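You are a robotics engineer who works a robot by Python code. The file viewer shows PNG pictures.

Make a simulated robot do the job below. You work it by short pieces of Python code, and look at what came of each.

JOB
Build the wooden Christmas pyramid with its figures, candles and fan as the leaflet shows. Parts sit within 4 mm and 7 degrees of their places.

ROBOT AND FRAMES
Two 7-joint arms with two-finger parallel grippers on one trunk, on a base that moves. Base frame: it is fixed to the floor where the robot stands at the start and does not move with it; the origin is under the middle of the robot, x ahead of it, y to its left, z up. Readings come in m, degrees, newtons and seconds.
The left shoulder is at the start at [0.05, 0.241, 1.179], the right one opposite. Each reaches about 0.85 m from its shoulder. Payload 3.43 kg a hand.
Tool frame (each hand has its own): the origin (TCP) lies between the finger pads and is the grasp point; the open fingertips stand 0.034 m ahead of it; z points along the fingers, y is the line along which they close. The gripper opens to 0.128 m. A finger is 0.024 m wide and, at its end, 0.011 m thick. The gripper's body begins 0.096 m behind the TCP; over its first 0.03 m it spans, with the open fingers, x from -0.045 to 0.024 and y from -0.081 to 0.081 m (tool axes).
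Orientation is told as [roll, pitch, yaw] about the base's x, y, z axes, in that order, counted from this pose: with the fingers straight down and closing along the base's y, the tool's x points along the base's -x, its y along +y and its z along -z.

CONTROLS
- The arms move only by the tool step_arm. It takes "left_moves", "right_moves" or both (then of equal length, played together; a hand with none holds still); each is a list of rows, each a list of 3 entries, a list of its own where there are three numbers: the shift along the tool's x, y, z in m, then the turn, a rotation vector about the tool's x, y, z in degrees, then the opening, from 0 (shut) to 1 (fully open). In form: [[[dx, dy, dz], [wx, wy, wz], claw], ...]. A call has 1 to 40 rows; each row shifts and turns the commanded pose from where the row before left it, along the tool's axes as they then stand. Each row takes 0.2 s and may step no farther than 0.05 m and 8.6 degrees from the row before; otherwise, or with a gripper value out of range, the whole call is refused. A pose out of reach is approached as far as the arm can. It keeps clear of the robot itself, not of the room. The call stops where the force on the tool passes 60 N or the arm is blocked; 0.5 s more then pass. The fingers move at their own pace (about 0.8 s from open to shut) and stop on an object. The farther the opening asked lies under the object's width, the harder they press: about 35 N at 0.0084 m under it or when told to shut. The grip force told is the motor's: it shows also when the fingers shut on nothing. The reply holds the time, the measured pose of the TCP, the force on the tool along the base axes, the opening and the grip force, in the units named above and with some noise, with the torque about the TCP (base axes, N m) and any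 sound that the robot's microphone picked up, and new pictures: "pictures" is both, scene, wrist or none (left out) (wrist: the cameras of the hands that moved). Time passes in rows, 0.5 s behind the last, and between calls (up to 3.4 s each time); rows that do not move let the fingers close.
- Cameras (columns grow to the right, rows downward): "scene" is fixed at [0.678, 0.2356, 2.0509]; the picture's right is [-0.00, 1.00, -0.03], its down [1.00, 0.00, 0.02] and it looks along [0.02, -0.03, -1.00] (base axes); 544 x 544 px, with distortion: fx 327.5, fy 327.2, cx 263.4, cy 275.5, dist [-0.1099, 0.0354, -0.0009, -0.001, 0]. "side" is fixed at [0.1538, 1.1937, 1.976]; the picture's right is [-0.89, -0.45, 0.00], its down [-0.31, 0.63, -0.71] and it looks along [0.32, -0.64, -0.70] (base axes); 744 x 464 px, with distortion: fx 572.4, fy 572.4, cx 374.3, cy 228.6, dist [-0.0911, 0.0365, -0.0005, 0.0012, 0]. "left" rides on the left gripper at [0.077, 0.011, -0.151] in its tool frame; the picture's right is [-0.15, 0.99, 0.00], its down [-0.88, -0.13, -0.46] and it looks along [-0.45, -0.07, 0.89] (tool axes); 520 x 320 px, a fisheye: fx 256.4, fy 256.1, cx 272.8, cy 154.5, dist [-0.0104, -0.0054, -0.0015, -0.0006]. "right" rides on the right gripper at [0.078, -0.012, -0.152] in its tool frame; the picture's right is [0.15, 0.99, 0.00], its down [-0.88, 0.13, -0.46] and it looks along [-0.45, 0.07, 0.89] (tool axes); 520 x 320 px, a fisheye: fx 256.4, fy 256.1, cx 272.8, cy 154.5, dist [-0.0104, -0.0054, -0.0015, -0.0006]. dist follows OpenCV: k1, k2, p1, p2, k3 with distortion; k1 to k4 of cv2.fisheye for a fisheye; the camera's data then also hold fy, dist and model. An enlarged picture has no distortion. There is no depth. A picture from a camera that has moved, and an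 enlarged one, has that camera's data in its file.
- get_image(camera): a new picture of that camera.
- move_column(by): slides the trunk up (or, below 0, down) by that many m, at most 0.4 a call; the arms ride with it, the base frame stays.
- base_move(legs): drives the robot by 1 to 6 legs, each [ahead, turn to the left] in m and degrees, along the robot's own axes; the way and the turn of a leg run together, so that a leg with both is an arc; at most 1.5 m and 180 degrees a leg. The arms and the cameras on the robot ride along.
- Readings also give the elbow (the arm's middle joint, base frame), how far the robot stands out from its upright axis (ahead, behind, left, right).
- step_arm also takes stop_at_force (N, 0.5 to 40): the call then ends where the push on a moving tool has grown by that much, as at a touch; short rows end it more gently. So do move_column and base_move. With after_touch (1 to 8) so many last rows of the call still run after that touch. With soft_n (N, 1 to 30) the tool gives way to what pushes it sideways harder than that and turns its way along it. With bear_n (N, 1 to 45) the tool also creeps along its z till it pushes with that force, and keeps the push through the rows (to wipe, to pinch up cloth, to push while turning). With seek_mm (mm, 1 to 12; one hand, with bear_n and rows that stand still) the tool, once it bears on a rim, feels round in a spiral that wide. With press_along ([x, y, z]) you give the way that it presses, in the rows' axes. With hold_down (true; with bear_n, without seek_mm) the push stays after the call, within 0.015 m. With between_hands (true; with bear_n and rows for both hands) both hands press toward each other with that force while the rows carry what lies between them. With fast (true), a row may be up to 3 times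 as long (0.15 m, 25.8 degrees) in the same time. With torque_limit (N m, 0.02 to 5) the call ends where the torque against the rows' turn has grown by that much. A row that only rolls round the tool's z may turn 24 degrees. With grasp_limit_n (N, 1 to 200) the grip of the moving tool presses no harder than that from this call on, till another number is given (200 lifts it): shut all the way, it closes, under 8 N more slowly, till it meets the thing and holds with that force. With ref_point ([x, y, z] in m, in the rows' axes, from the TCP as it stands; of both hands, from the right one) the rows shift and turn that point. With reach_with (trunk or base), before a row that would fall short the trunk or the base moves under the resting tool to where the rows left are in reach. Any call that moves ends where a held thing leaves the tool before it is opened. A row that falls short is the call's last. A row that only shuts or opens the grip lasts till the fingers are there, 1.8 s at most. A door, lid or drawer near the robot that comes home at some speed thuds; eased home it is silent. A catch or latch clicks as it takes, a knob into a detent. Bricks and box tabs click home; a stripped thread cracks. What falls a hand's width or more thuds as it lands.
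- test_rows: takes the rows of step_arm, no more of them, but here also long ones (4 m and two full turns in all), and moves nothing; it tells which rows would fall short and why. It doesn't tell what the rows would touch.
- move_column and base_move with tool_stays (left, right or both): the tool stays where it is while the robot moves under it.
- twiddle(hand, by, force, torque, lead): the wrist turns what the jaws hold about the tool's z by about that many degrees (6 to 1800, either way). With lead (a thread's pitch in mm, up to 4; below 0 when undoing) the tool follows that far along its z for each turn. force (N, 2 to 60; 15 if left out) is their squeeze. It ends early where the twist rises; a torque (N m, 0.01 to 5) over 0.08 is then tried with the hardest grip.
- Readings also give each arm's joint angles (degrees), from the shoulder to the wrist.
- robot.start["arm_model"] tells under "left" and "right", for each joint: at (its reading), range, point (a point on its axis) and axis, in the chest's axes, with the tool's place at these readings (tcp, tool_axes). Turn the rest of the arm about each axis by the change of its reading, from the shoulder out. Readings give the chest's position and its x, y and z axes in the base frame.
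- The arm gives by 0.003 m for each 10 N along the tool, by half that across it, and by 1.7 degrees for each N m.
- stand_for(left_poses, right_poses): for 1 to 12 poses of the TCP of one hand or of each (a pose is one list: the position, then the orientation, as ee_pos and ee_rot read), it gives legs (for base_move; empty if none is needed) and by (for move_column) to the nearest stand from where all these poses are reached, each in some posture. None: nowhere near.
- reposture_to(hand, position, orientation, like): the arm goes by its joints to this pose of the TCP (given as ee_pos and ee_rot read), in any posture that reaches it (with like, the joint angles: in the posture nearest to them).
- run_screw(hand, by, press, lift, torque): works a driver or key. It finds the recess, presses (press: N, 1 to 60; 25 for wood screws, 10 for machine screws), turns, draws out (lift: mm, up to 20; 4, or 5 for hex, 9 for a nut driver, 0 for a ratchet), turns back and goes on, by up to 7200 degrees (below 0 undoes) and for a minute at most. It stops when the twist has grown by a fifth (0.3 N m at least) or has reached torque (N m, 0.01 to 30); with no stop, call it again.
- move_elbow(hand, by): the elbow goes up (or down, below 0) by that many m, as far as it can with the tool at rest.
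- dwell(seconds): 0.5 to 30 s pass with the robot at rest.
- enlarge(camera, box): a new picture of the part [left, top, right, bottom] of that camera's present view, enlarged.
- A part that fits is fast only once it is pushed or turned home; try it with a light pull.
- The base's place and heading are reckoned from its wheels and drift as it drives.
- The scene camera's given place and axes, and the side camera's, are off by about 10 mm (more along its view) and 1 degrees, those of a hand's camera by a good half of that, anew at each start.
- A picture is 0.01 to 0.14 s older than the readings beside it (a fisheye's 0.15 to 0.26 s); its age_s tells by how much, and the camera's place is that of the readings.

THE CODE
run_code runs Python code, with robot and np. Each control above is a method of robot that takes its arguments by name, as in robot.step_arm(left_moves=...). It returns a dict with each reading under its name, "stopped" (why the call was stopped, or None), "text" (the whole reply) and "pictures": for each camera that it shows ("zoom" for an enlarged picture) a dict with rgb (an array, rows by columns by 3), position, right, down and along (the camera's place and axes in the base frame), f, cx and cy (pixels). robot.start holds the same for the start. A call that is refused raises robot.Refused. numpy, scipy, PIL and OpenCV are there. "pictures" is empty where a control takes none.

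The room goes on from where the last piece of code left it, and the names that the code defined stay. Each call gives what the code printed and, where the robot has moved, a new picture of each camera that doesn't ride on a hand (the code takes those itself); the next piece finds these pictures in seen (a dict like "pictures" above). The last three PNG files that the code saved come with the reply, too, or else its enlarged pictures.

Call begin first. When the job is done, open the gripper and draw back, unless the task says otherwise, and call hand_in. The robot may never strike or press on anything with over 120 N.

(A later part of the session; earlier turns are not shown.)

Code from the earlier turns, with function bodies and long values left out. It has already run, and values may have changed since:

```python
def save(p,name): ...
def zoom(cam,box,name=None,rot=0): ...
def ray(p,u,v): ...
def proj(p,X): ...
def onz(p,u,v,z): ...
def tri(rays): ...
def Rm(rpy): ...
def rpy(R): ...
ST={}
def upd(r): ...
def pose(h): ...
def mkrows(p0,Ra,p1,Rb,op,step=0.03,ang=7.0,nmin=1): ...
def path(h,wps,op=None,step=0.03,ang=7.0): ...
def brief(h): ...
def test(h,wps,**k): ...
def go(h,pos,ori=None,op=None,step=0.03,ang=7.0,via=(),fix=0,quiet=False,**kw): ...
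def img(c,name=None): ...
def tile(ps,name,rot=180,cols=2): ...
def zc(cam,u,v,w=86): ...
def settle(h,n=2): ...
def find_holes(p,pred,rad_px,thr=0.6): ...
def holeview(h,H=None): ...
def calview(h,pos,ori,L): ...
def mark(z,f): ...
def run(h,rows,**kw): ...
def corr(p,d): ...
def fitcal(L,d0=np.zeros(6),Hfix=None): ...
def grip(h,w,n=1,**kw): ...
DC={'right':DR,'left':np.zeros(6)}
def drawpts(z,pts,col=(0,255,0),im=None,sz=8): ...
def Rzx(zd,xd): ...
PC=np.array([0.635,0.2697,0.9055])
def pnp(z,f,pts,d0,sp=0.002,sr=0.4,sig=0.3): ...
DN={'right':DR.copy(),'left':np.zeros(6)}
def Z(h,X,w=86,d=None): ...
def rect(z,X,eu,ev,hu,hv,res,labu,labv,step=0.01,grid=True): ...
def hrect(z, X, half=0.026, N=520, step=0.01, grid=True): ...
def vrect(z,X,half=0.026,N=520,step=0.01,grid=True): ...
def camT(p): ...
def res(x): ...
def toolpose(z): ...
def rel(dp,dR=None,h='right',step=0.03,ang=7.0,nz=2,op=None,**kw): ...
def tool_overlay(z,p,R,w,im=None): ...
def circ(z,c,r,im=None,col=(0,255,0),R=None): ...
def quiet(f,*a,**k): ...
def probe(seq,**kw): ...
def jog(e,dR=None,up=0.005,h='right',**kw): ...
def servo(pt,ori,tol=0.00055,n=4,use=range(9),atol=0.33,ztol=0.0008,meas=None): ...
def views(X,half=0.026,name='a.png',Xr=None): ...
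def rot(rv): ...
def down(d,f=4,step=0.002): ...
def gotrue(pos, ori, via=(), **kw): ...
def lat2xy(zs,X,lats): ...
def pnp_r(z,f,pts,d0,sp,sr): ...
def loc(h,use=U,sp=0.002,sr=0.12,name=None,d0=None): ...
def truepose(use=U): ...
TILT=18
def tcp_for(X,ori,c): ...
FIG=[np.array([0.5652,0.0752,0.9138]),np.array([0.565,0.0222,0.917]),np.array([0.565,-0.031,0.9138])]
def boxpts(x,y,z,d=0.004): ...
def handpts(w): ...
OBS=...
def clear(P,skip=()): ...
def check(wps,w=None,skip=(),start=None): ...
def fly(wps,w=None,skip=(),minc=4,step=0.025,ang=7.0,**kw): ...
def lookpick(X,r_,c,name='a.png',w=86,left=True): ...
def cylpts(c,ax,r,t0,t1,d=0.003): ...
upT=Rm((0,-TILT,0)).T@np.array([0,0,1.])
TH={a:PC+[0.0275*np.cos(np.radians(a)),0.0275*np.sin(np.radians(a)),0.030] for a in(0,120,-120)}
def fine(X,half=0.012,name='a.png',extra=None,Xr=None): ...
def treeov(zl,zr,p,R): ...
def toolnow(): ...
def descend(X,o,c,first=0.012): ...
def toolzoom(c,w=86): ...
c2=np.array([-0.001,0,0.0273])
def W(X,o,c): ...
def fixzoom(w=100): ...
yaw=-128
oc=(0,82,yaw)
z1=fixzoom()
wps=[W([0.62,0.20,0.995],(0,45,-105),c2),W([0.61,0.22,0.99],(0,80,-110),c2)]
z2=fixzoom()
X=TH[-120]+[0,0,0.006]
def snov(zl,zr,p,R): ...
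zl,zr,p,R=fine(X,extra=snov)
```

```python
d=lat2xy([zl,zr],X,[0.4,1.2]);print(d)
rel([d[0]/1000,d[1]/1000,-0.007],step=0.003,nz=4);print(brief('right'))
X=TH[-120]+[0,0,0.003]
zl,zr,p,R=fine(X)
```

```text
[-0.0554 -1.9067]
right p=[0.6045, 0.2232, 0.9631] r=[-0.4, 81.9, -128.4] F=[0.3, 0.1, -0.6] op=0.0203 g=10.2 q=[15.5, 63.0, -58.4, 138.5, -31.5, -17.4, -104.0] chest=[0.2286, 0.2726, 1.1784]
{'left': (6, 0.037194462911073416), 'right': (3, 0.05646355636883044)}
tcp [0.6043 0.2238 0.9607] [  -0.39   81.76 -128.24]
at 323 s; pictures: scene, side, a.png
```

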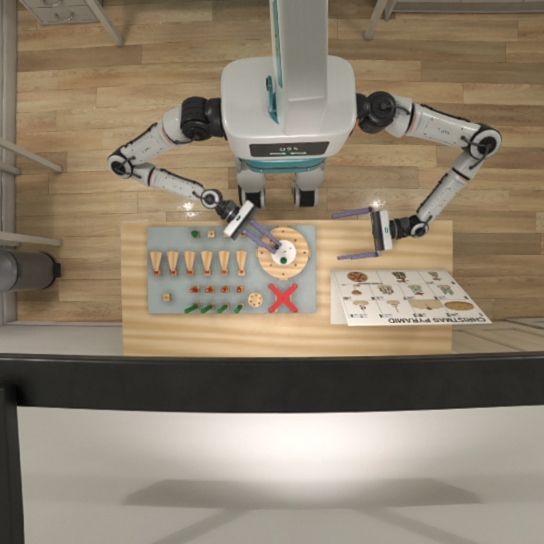

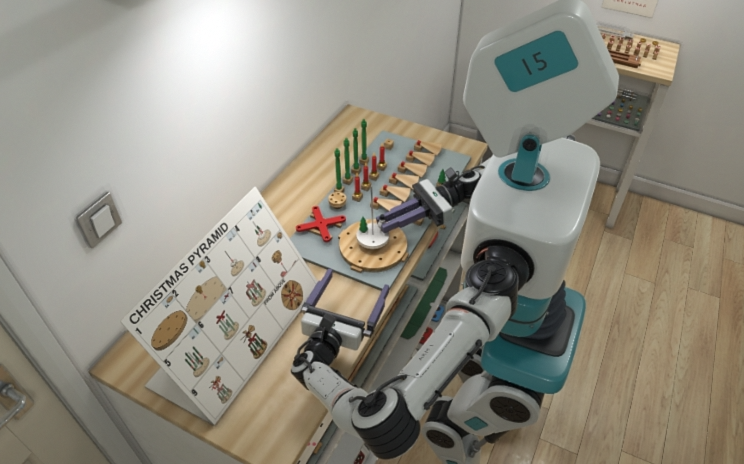

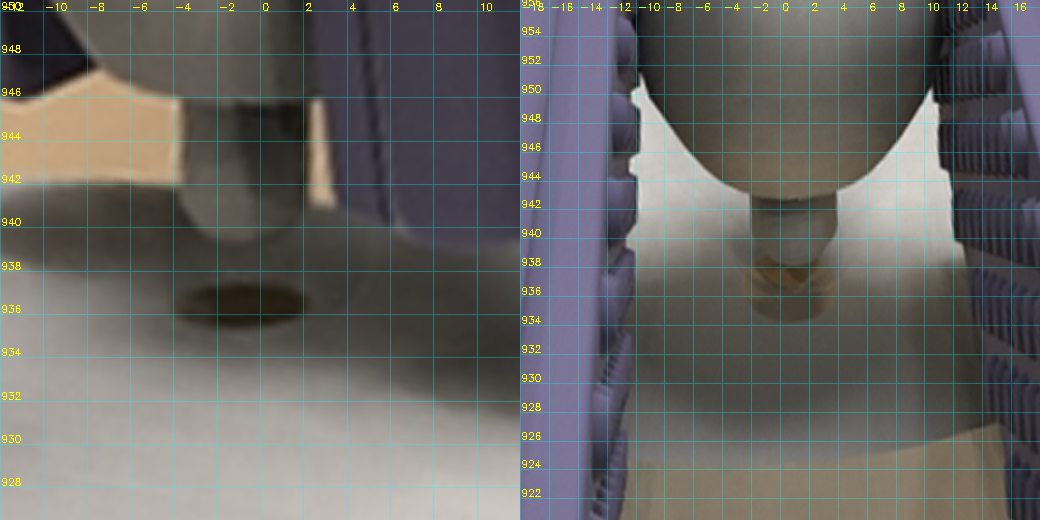

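```python
r=down(0.012,f=2.5,step=0.0012)
zl,zr,p,R=fine(X,half=0.016,extra=snov)
```

```text
>> stopped in row 11 (right hand): the force on the tool changed by as much as was asked; the commanded pose now lies on the row's line, as far along as the tool got
STOPPED stopped in row 11 (right hand): the force on the tool changed by as much as was asked; the commanded pose now lies on the row's line, as far along as the tool got
right p=[0.6053, 0.2229, 0.9547] r=[-0.6, 81.9, -128.5] F=[-0.7, -0.4, 0.6] op=0.0203 g=11.0 q=[13.4, 62.1, -57.3, 137.2, -33.6, -16.2, -103.2] chest=[0.2285, 0.2726, 1.1784] [0.05, -0.01, 0.0]
{'left': (6, 0.03579003177246256), 'right': (3, 0.1028546285626744)}
tcp [0.6045 0.2239 0.9522] [  -0.26   81.89 -128.16]
at 326 s; pictures: scene, side, a.png
```

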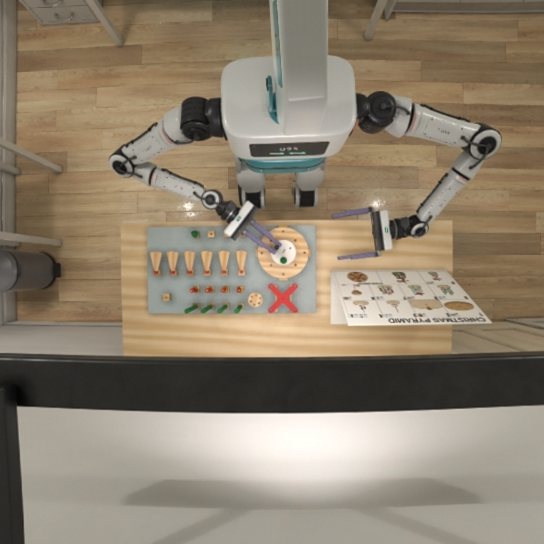

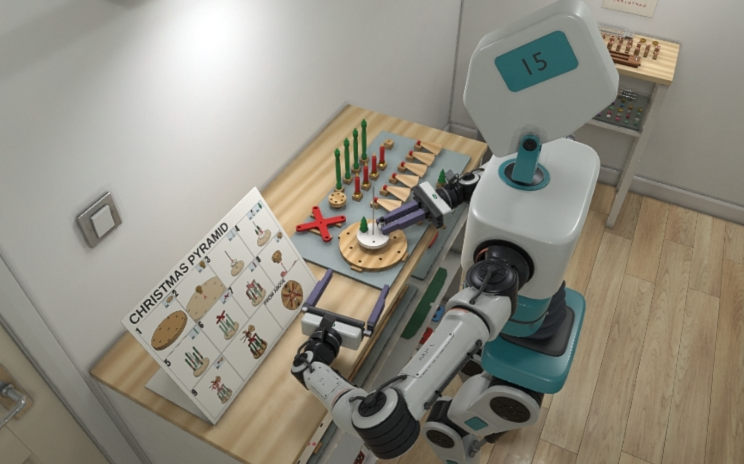

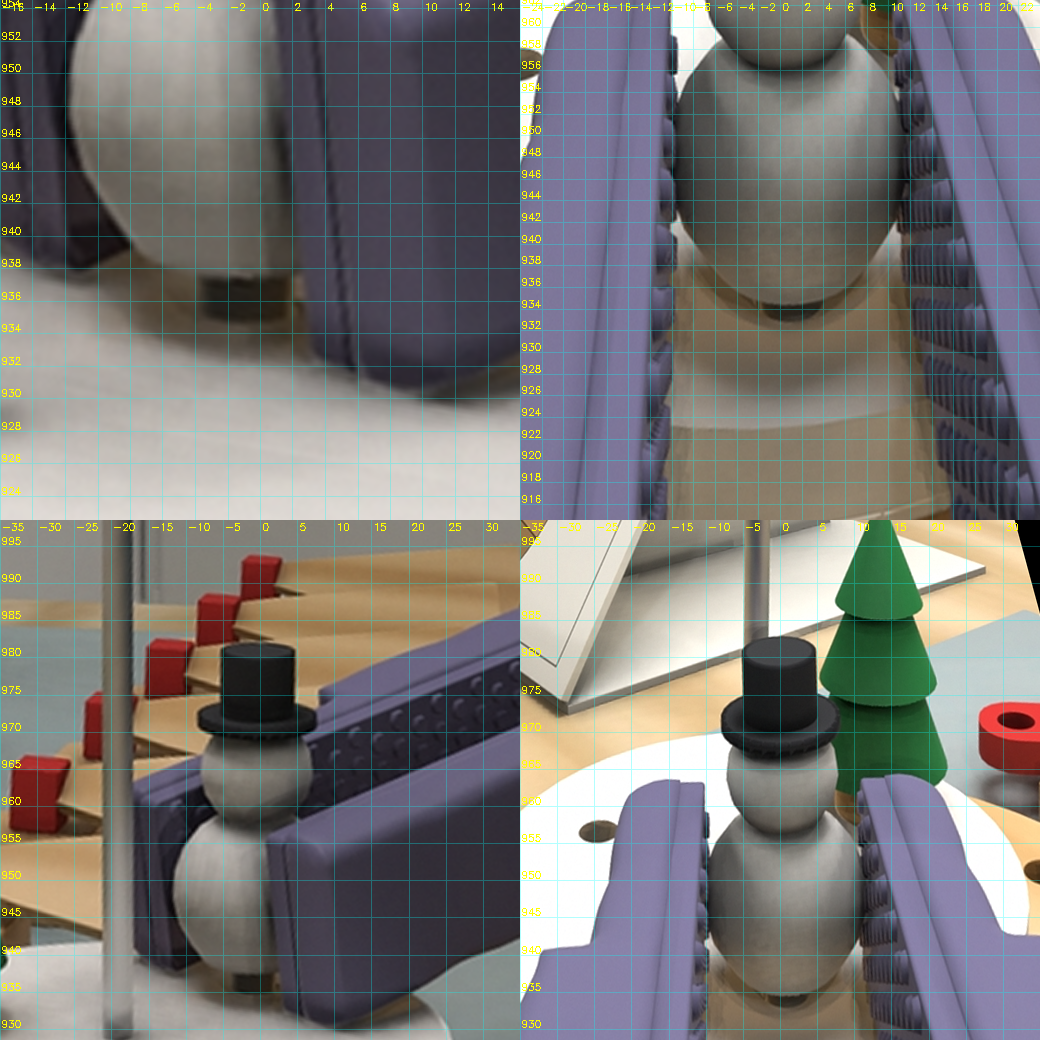

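```python
grip('right',0.0255);upd(robot.dwell(seconds=1.5));HELD=None
zl,zr,p,R=fine(X,half=0.016,extra=snov)
```

```text
{'left': (6, 0.03521199997986773), 'right': (3, 0.10761499962037319)}
tcp [0.6046 0.2248 0.9525] [  -0.04   81.76 -127.89]
at 328 s; pictures: scene, side, a.png
```

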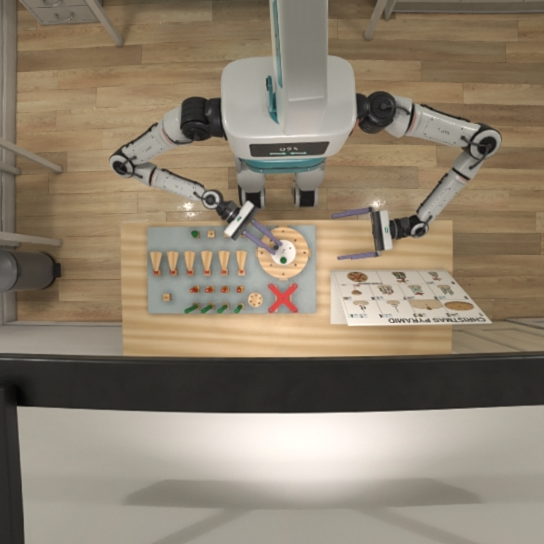

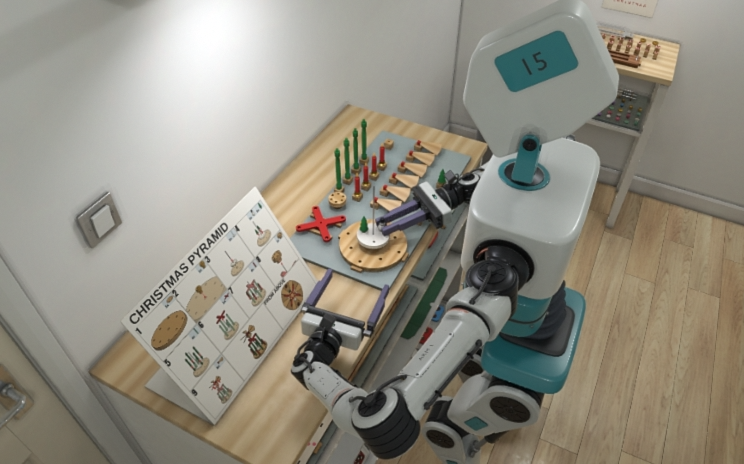

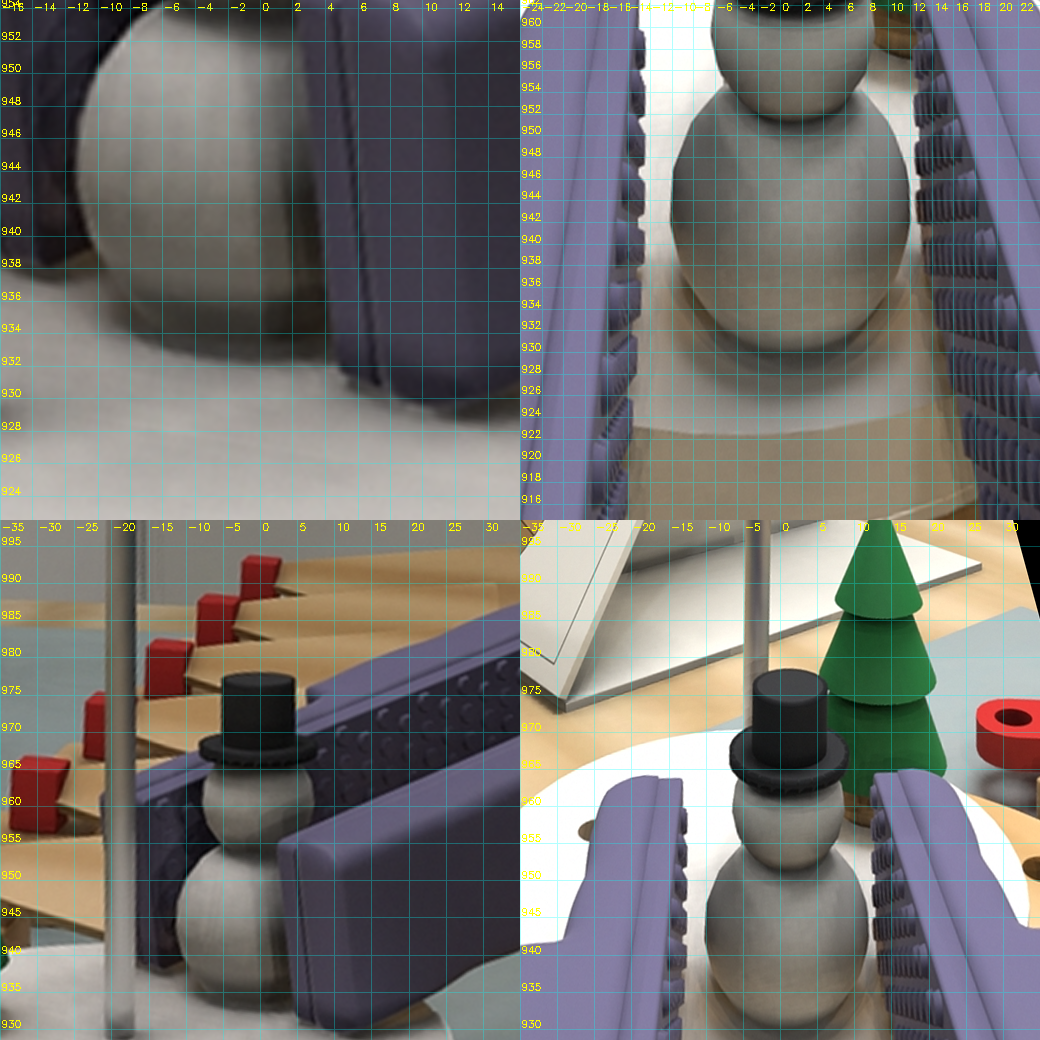

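```python
rel([0,0,0.003],nz=1);grip('right',0.032)
p,R=pose('right');zd=R[:,2].copy();zd[2]=0;zd/=np.linalg.norm(zd)
rel(-zd*0.012+[0,0,0.045],step=0.008,nz=1)
OBS['t1']=(TH[-120][0],TH[-120][1],0.011,0.9,0.979)
o=(0,-TILT,-90);cT2=np.array([0.005,0,0.029])
fly([W([0.605,0.205,1.01],(0,80,-110),c2),W([0.615,0.19,1.02],(0,45,-105),c2),W([0.62,0.10,1.0],(0,0,-100),c2),W(FIG[2]+[0,0,0.062],o,cT2)],w=0.035,step=0.02,ang=6)
DN['right']=DC['right'].copy()
FIG[2]=np.array([0.5655,-0.031,0.9138])
descend(FIG[2]+[0,0,0.002],o,cT2)
zr,C=lookpick(FIG[2],0.012,cT2)
quiet(loc,'left');zl=Z('left',FIG[2]);save(vrect(zl,FIG[2]+[0,0.005,0],0.03,step=0.002),'b.png')
```

```text
>> right hand out of reach, approached as far as the arm can: row 6 (row 6: joint 4 at its end (1 is at the shoulder); short by 0.006 m and 0.0 degrees)
clear [(np.float64(5.5), 't1'), (np.float64(36.2), 't1'), (np.float64(53.9), 't1'), (np.float64(12.0), 'f2')]
right p=[0.5654, -0.0262, 1.0035] r=[0.1, -17.6, -90.1] F=[-0.3, 0.1, -0.1] op=0.0351 g=0.1 q=[104.0, 62.6, -94.0, 131.8, -85.9, 108.5, -20.7] chest=[0.2286, 0.2723, 1.1765]
e [-0.0016 -0.0018 -0.0578]
e [ 0.0026 -0.0017 -0.0112]
right p=[0.5627, -0.0273, 0.947] r=[-0.3, -18.1, -90.0] F=[-0.5, -0.6, 0.8] op=0.0351 g=0.1 q=[96.4, 62.8, -98.5, 132.8, -95.4, 103.2, -19.6] chest=[0.2286, 0.2723, 1.1765]
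contact pt [ 0.5635 -0.0313  0.9175] rpy [ -0.38 -18.12 -89.89]
at 342 s; pictures: scene, side, a.png, b.png
```

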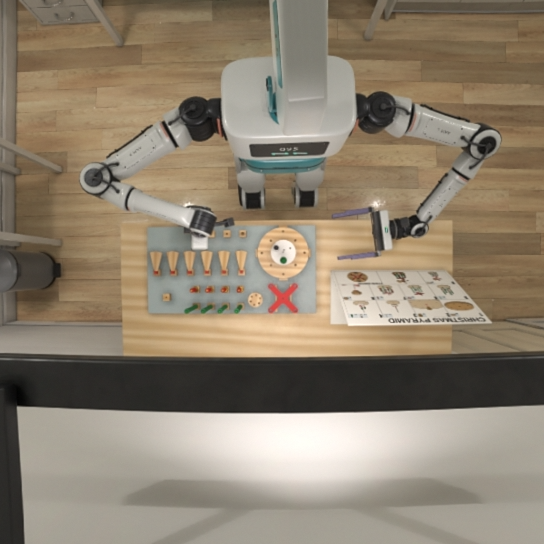

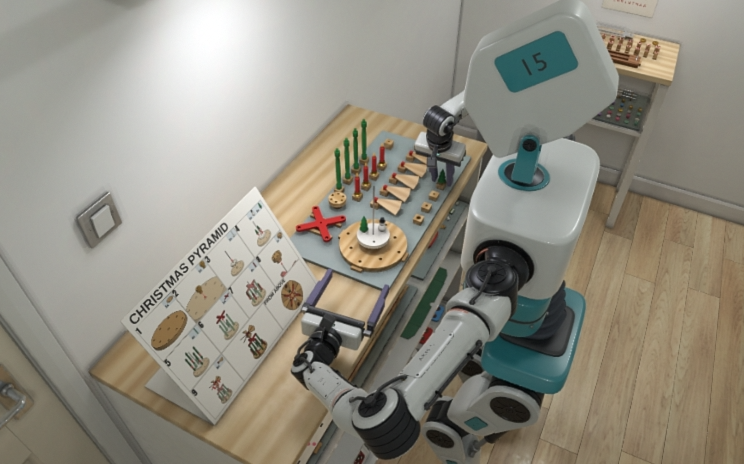

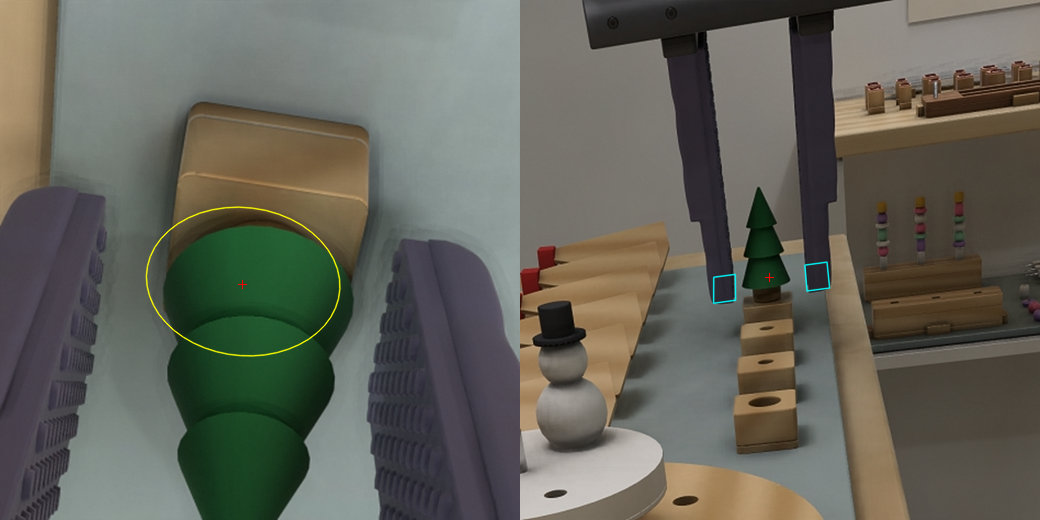

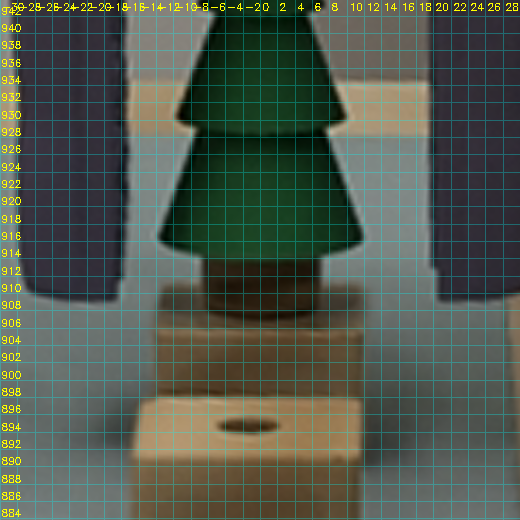

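```python
rel([0.002,-0.0036,-0.0014],nz=3)
zr,C=lookpick(FIG[2],0.012,cT2,left=False)
zl=Z('left',FIG[2]);tile([drawpts(zr,[C],(255,0,0),circ(zr,C,0.012,col=(255,255,0))),vrect(zl,FIG[2]+[0,0.005,0],0.03,step=0.002)],'a.png')
```

```text
contact pt [ 0.5638 -0.0347  0.9147] rpy [ -0.34 -18.08 -89.96]
at 343 s; pictures: scene, side, a.png
```

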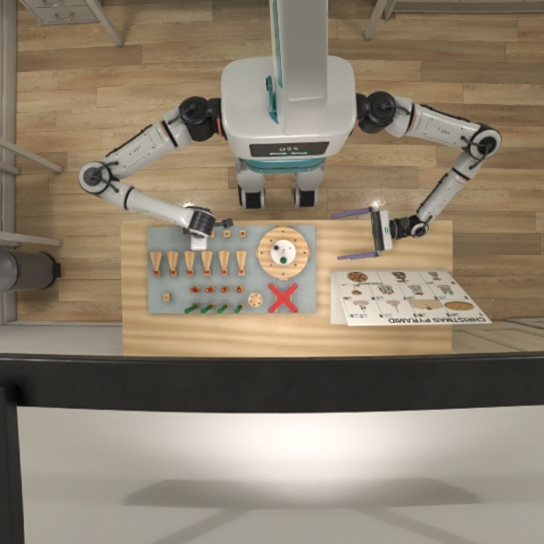

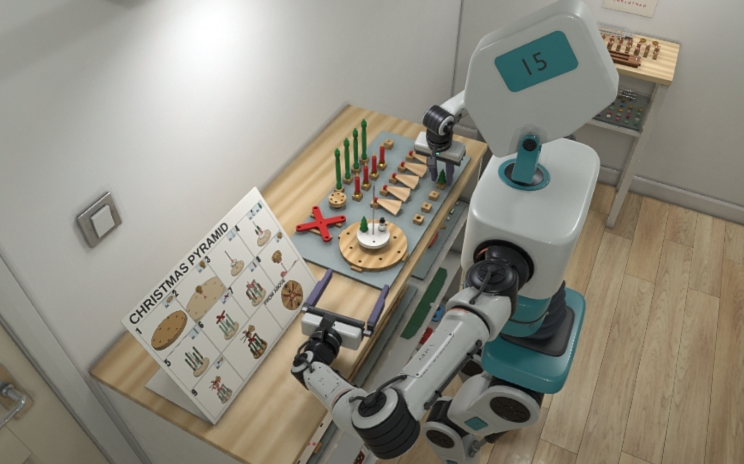

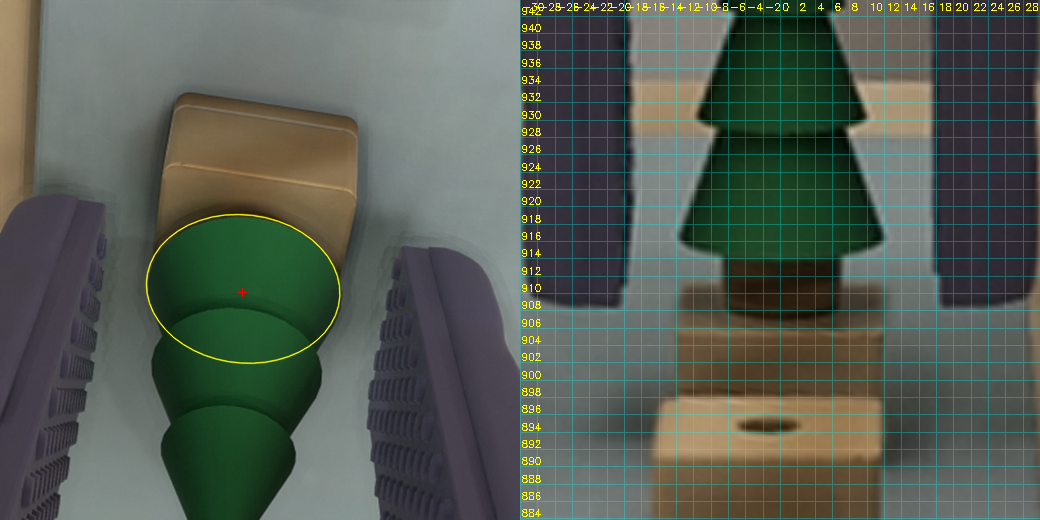

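```python
grip('right',0.0,1,grasp_limit_n=12);settle('right',3);print(brief('right'))
uvfix=proj(corr(img('right'),DN['right']),toolnow()[0]+toolnow()[1]@(cT2+upT*0.012))[0]
z0=fixzoom(110)
r=rel([0,0,0.004],step=0.002,nz=0,stop_at_force=6);upd(robot.dwell(seconds=5));z1=fixzoom(110);print(brief('right'))
tile([z0,z1],'a.png',rot=0)
```

```text
right p=[0.5643, -0.0316, 0.9451] r=[-0.3, -18.1, -89.9] F=[-0.7, -0.8, 1.3] op=0.0226 g=9.9 q=[97.5, 63.2, -100.2, 132.4, -95.7, 102.3, -20.3] chest=[0.23, 0.2733, 1.1763]
right p=[0.566, -0.0306, 0.9502] r=[-0.3, -18.1, -89.9] F=[0.4, 0.0, -0.2] op=0.0226 g=9.8 q=[97.9, 63.2, -99.7, 132.4, -95.1, 102.7, -20.4] chest=[0.23, 0.2733, 1.1763]
at 351 s; pictures: scene, side, a.png
```

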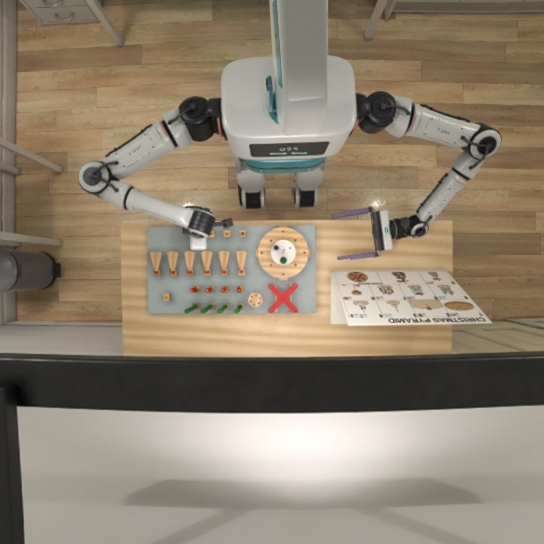

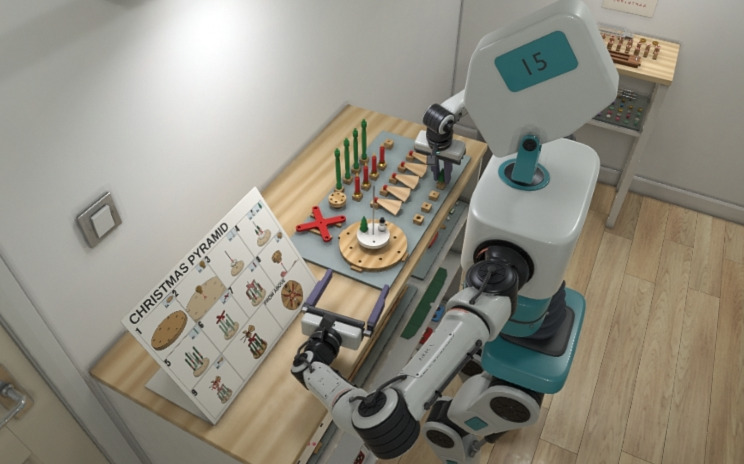

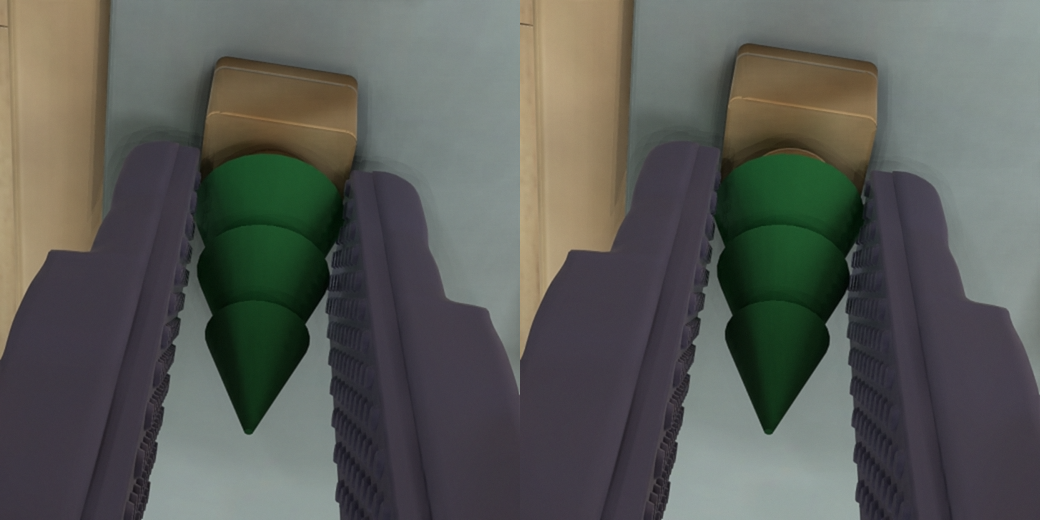

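```python
del OBS['f2']
r=rel([0,0,0.012],step=0.002,nz=0,stop_at_force=6);rel([0,0,0.02],step=0.008,nz=0)
HELD=np.vstack([cylpts(cT2,upT,0.012,0,0.045),cylpts(cT2,upT,0.007,-0.008,0),cylpts(cT2,upT,0.003,-0.018,0)])
o2=(0,-TILT,-47)
fly([W([0.59,0.05,0.965],(0,-TILT,-80),cT2),W([0.575,0.15,0.965],(0,-TILT,-10),cT2),W([0.565,0.26,0.965],(0,-TILT,0),cT2),W([0.585,0.32,0.97],o2,cT2),W(TH[120]+[0,0,0.03],o2,cT2)],step=0.012,ang=5)
X=TH[120]+[0,0,0.006]
zl,zr,p,R=fine(X,extra=snov)
```

```text
clear [(np.float64(28.0), 'h3'), (np.float64(34.6), 'bb1'), (np.float64(22.4), 't1'), (np.float64(21.0), 'disc'), (np.float64(3.9), 'shaft')]
Traceback (most recent call last):
  File "code71", line 6, in <module>
    fly([W([0.59,0.05,0.965],(0,-TILT,-80),cT2),W([0.575,0.15,0.965],(0,-TILT,-10),cT2),W([0.565,0.26,0.965],(0,-TILT,0),cT2),W([0.585,0.32,0.97],o2,cT2),W(TH[120]+[0,0,0.03],o2,cT2)],step=0.012,ang=5)
    ~~~^^^^^^^^^^^^^^^^^^^^^^^^^^^^^^^^^^^^^^^^^^^^^^^^^^^^^^^^^^^^^^^^^^^^^^^^^^^^^^^^^^^^^^^^^^^^^^^^^^^^^^^^^^^^^^^^^^^^^^^^^^^^^^^^^^^^^^^^^^^^^^^^^^^^^^^^^^^^^^^^^^^^^^^^^^^^^^^^^^^^^^^^^^^^^^^^^^
  File "code40", line 55, in fly
    if min(a for a,_ in c)<minc: raise RuntimeError('too close')
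                                 ^^^^^^^^^^^^^^^^^^^^^^^^^^^^^^^
RuntimeError: too close
at 354 s; pictures: scene, side
```

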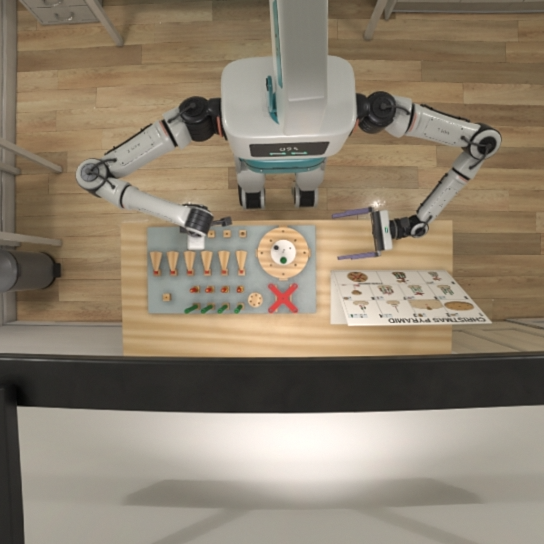

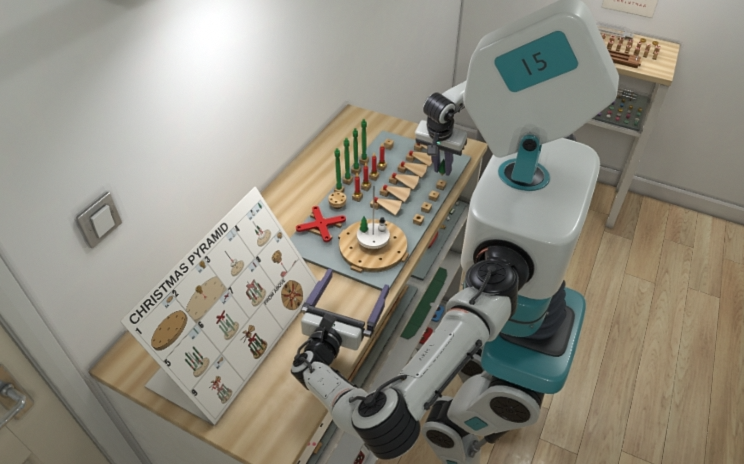

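```python
OBS['shaft']=(PC[0],PC[1],0.007,1.0,1.099);OBS['shaftlo']=(PC[0],PC[1],0.004,0.9,1.0)
o2=(0,-TILT,-52)
fly([W([0.59,0.05,0.965],(0,-TILT,-80),cT2),W([0.575,0.15,0.965],(0,-TILT,-10),cT2),W([0.565,0.26,0.965],(0,-TILT,0),cT2),W([0.585,0.32,0.97],o2,cT2),W(TH[120]+[0,0,0.03],o2,cT2)],step=0.012,ang=5)
X=TH[120]+[0,0,0.006]
zl,zr,p,R=fine(X,extra=snov)
```

```text
clear [(np.float64(28.0), 'h3'), (np.float64(34.6), 'bb1'), (np.float64(22.4), 't1'), (np.float64(21.0), 'disc'), (np.float64(7.6), 'shaftlo')]
right p=[0.6178, 0.2989, 0.9926] r=[0.3, -18.0, -51.9] F=[0.1, -0.1, -0.4] op=0.0226 g=9.5 q=[106.2, 0.1, -97.7, 97.1, -84.6, 95.9, -32.2] chest=[0.23, 0.2733, 1.176]
{'left': (6, 0.036723419246748504), 'right': (4, 0.0745736024077399)}
tcp [0.6178 0.3    0.9924] [  0.26 -18.18 -51.63]
at 365 s; pictures: scene, side, a.png
```

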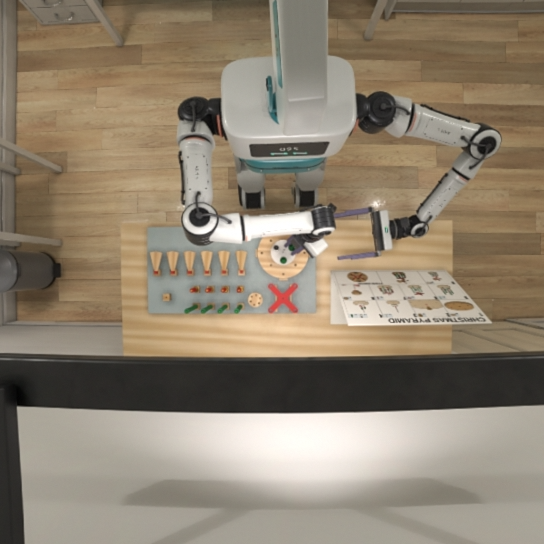

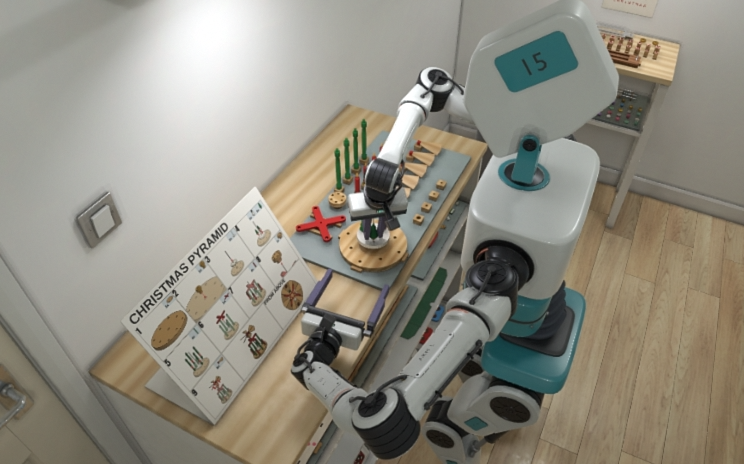

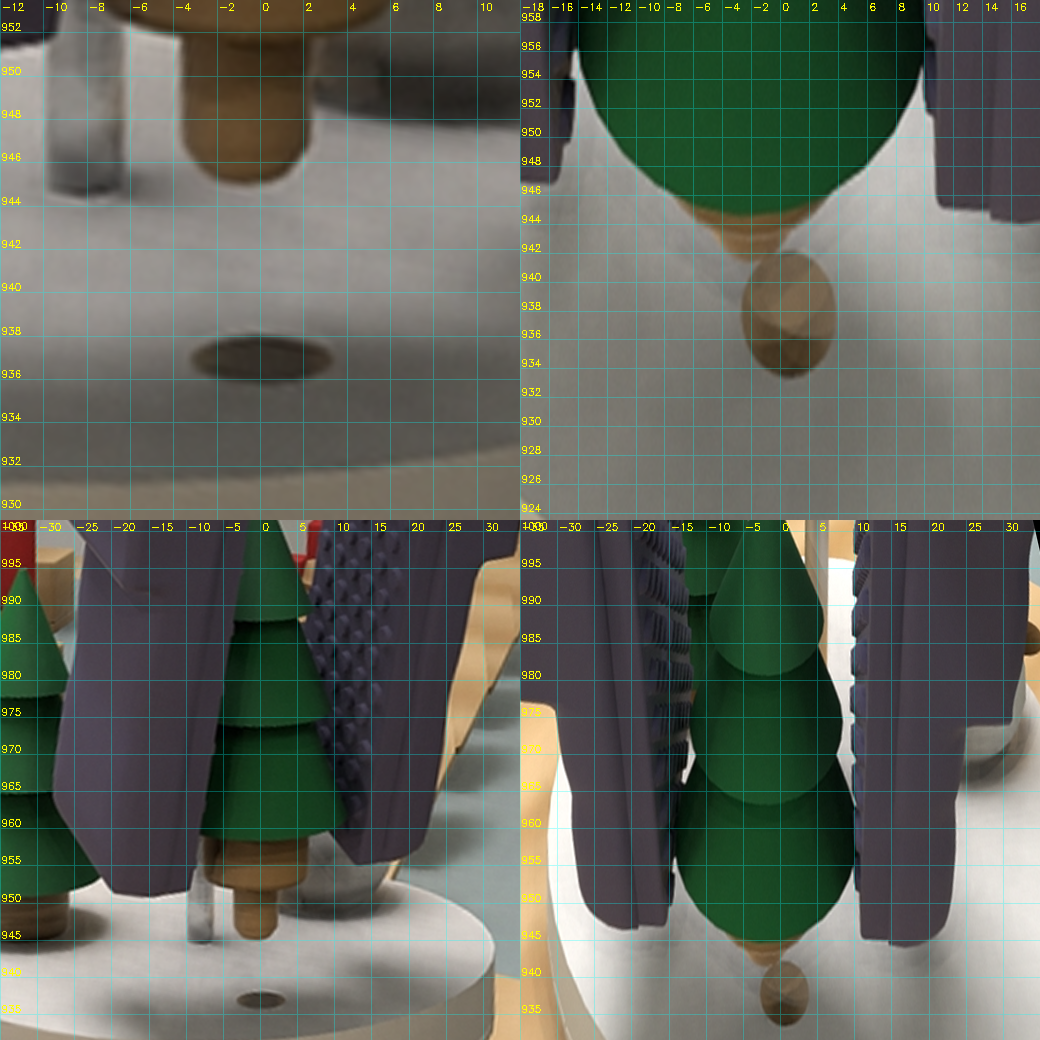

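```python
def vray(z,X,lat,zz):
    X=np.array(X,float);n=X-z['position'];n[2]=0;n/=np.linalg.norm(n);eu=np.cross(n,[0,0,1.])
    P=X+eu*lat/1000;P[2]=zz/1000;d=P-z['position'];return z['position'],d/np.linalg.norm(d)
def vtri(zl,zr,X,a,b):
    P,e=tri([vray(zl,X,*a),vray(zr,X,*b)]);return P,np.round(np.array(e)*1000,2)
peg,e1=vtri(zl,zr,X,(-0.6,945.6),(-2.1,944.0));hole,e2=vtri(zl,zr,X,(0.05,936.9),(0.6,937.7));print(peg,e1,hole,e2,(hole-peg)*1000,lat2xy([zl,zr],X,[0.65,2.7]))
d=hole-peg
rel([d[0],d[1],-0.0065],step=0.003,nz=4)
X=hole+[0,0,0.002]
zl,zr,p,R=fine(X)
```

```text
[0.6214 0.2964 0.9466] [0.12 0.12] [0.6214 0.2924 0.9365] [0.02 0.02] [  0.0426  -3.9593 -10.0885] [ 0.2619 -4.4099]
{'left': (6, 0.03710828463777402), 'right': (4, 0.07101302907183901)}
tcp [0.6182 0.2969 0.9863] [  0.3  -18.12 -51.62]
at 367 s; pictures: scene, side, a.png
```

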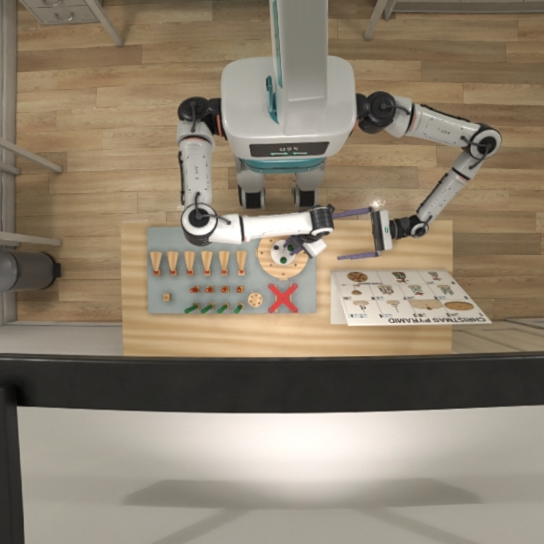

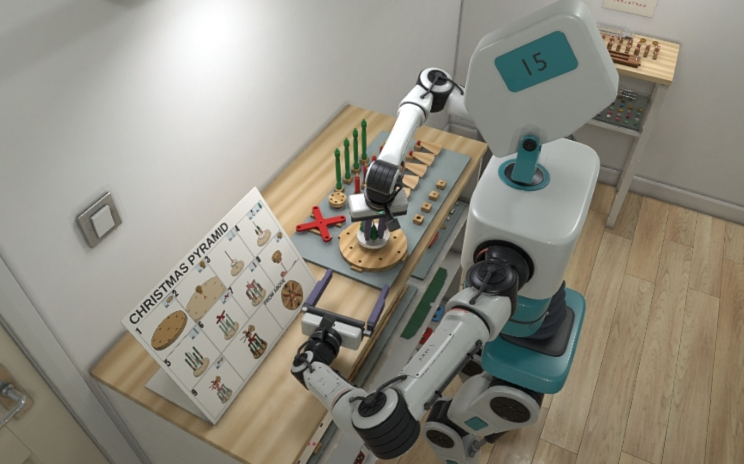

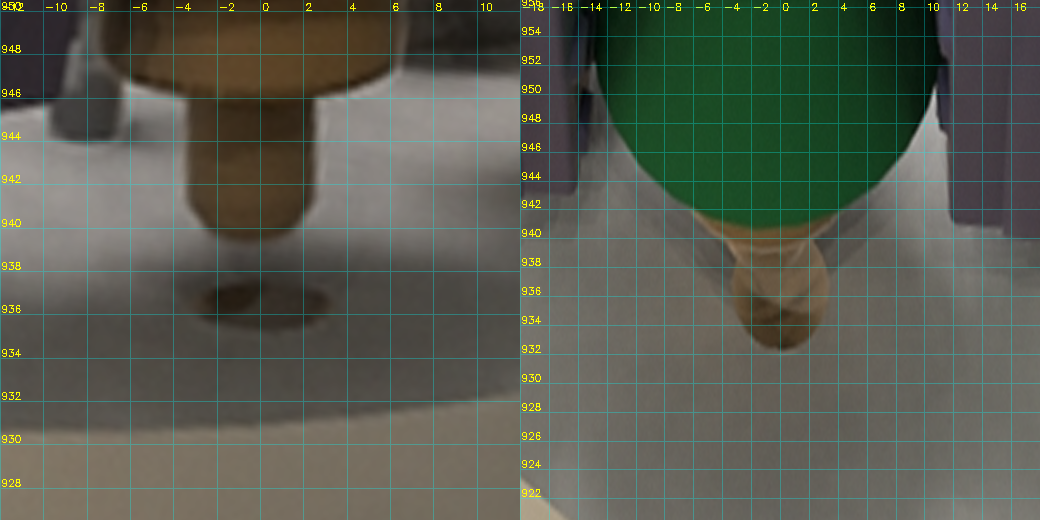

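```python
d=lat2xy([zl,zr],X,[0.45,0.9]);print(d)
rel([d[0]/1000,d[1]/1000,-0.001],nz=4)
zl,zr,p,R=fine(X)
```

```text
[-0.23   -1.0956]
{'left': (6, 0.035320880028598844), 'right': (4, 0.09358882460607305)}
tcp [0.6173 0.2959 0.9853] [  0.24 -18.09 -51.62]
at 368 s; pictures: scene, side, a.png
```

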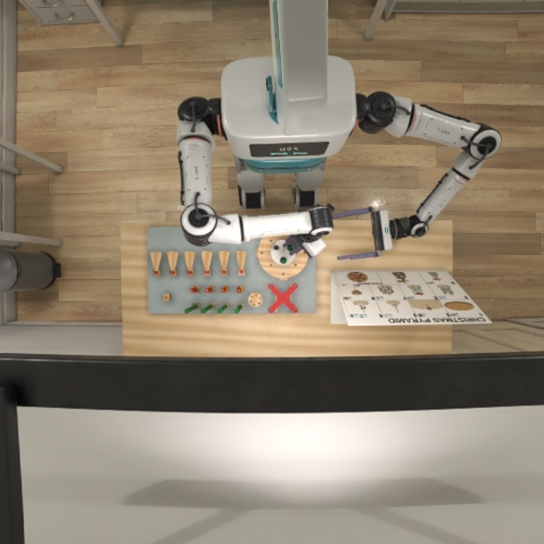

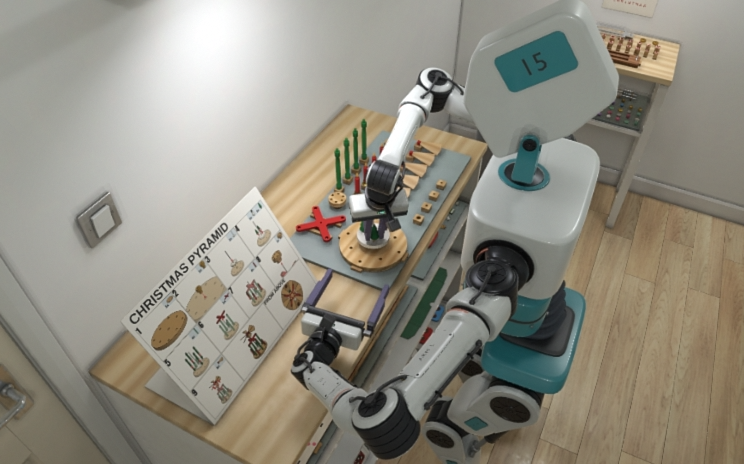

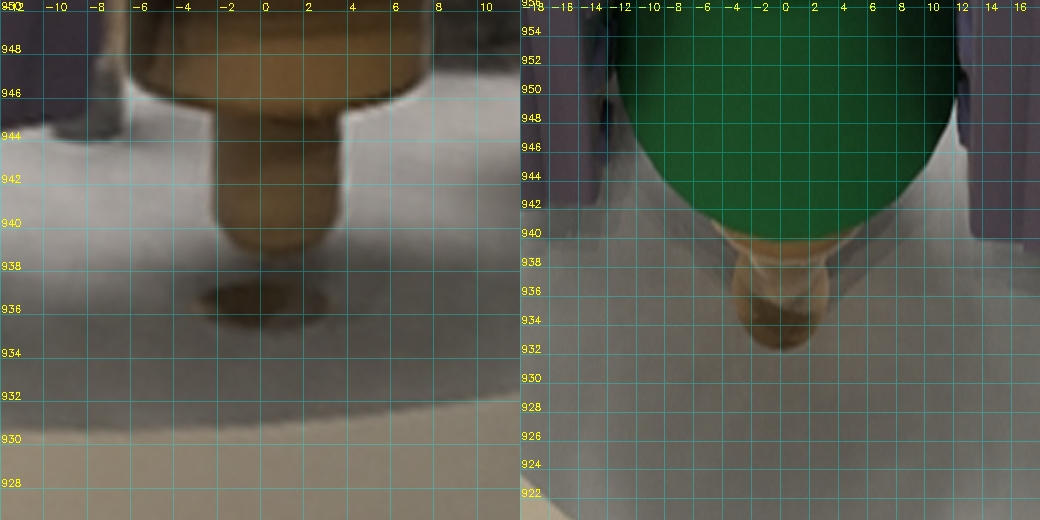

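```python
r=down(0.013,f=2.5,step=0.0012)
zl,zr,p,R=fine(X,half=0.016,extra=snov)
```

```text
>> stopped in row 6 (right hand): the force on the tool changed by as much as was asked; the commanded pose now lies on the row's line, as far along as the tool got
STOPPED stopped in row 6 (right hand): the force on the tool changed by as much as was asked; the commanded pose now lies on the row's line, as far along as the tool got
right p=[0.6163, 0.2923, 0.9814] r=[0.3, -18.0, -51.8] F=[-0.1, -0.9, 0.7] op=0.0226 g=9.6 q=[105.2, 0.8, -98.8, 98.3, -85.8, 94.8, -31.6] chest=[0.2299, 0.2734, 1.176] [0.03, 0.01, -0.01]
{'left': (6, 0.03878190157350211), 'right': (4, 0.0702657028817285)}
tcp [0.6174 0.2954 0.9806] [  0.34 -18.08 -51.59]
at 370 s; pictures: scene, side, a.png
```

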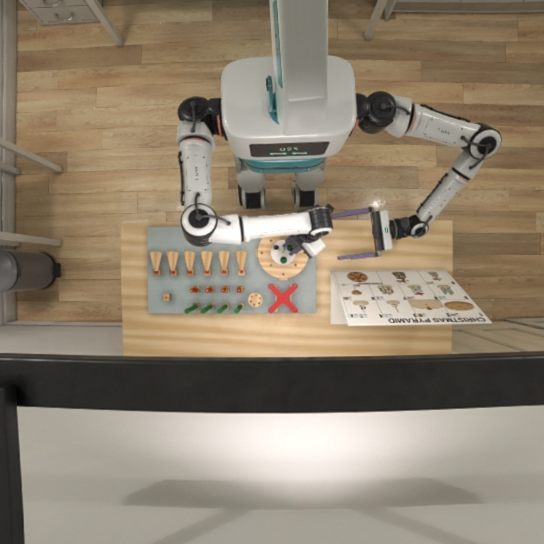

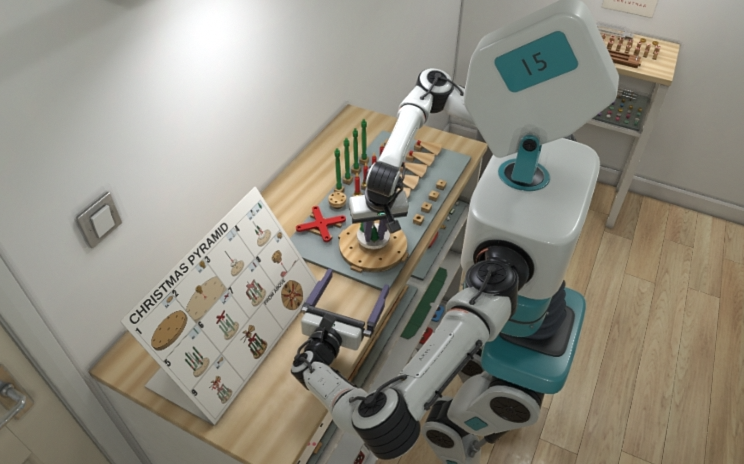

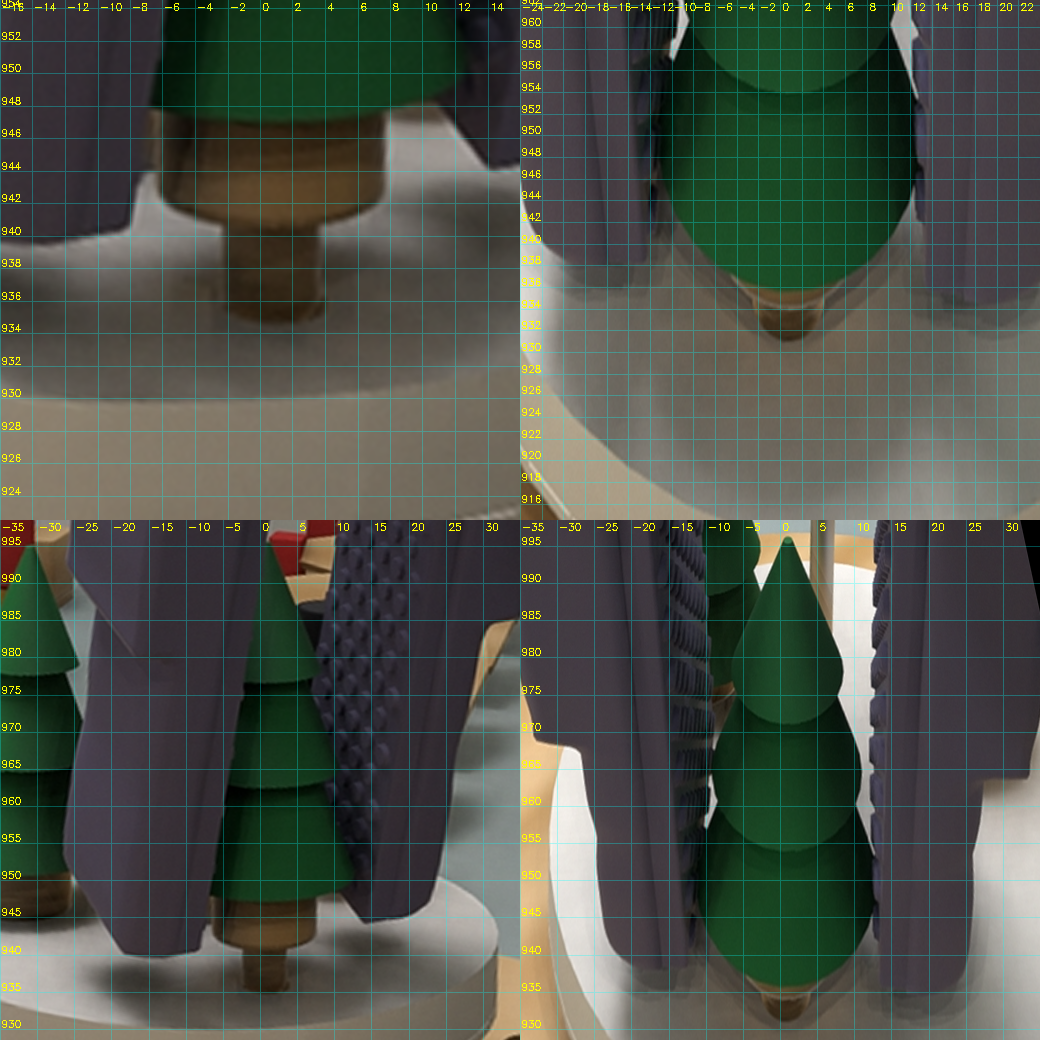

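```python
r=down(0.008,f=4,step=0.0012)
zl,zr,p,R=fine(X,half=0.016,extra=snov)
```

```text
>> stopped in row 4 (right hand): the force on the tool changed by as much as was asked; the commanded pose now lies on the row's line, as far along as the tool got
STOPPED stopped in row 4 (right hand): the force on the tool changed by as much as was asked; the commanded pose now lies on the row's line, as far along as the tool got
right p=[0.6177, 0.2938, 0.9808] r=[0.3, -18.0, -51.9] F=[0.5, -0.7, -1.1] op=0.0226 g=10.2 q=[105.0, 0.8, -98.9, 98.3, -85.9, 94.8, -31.6] chest=[0.23, 0.2733, 1.176] [0.03, -0.02, 0.02]
{'left': (6, 0.04250463610998106), 'right': (4, 0.06991024789442203)}
tcp [0.6181 0.2951 0.9792] [  0.27 -18.18 -51.63]
at 372 s; pictures: scene, side, a.png
```

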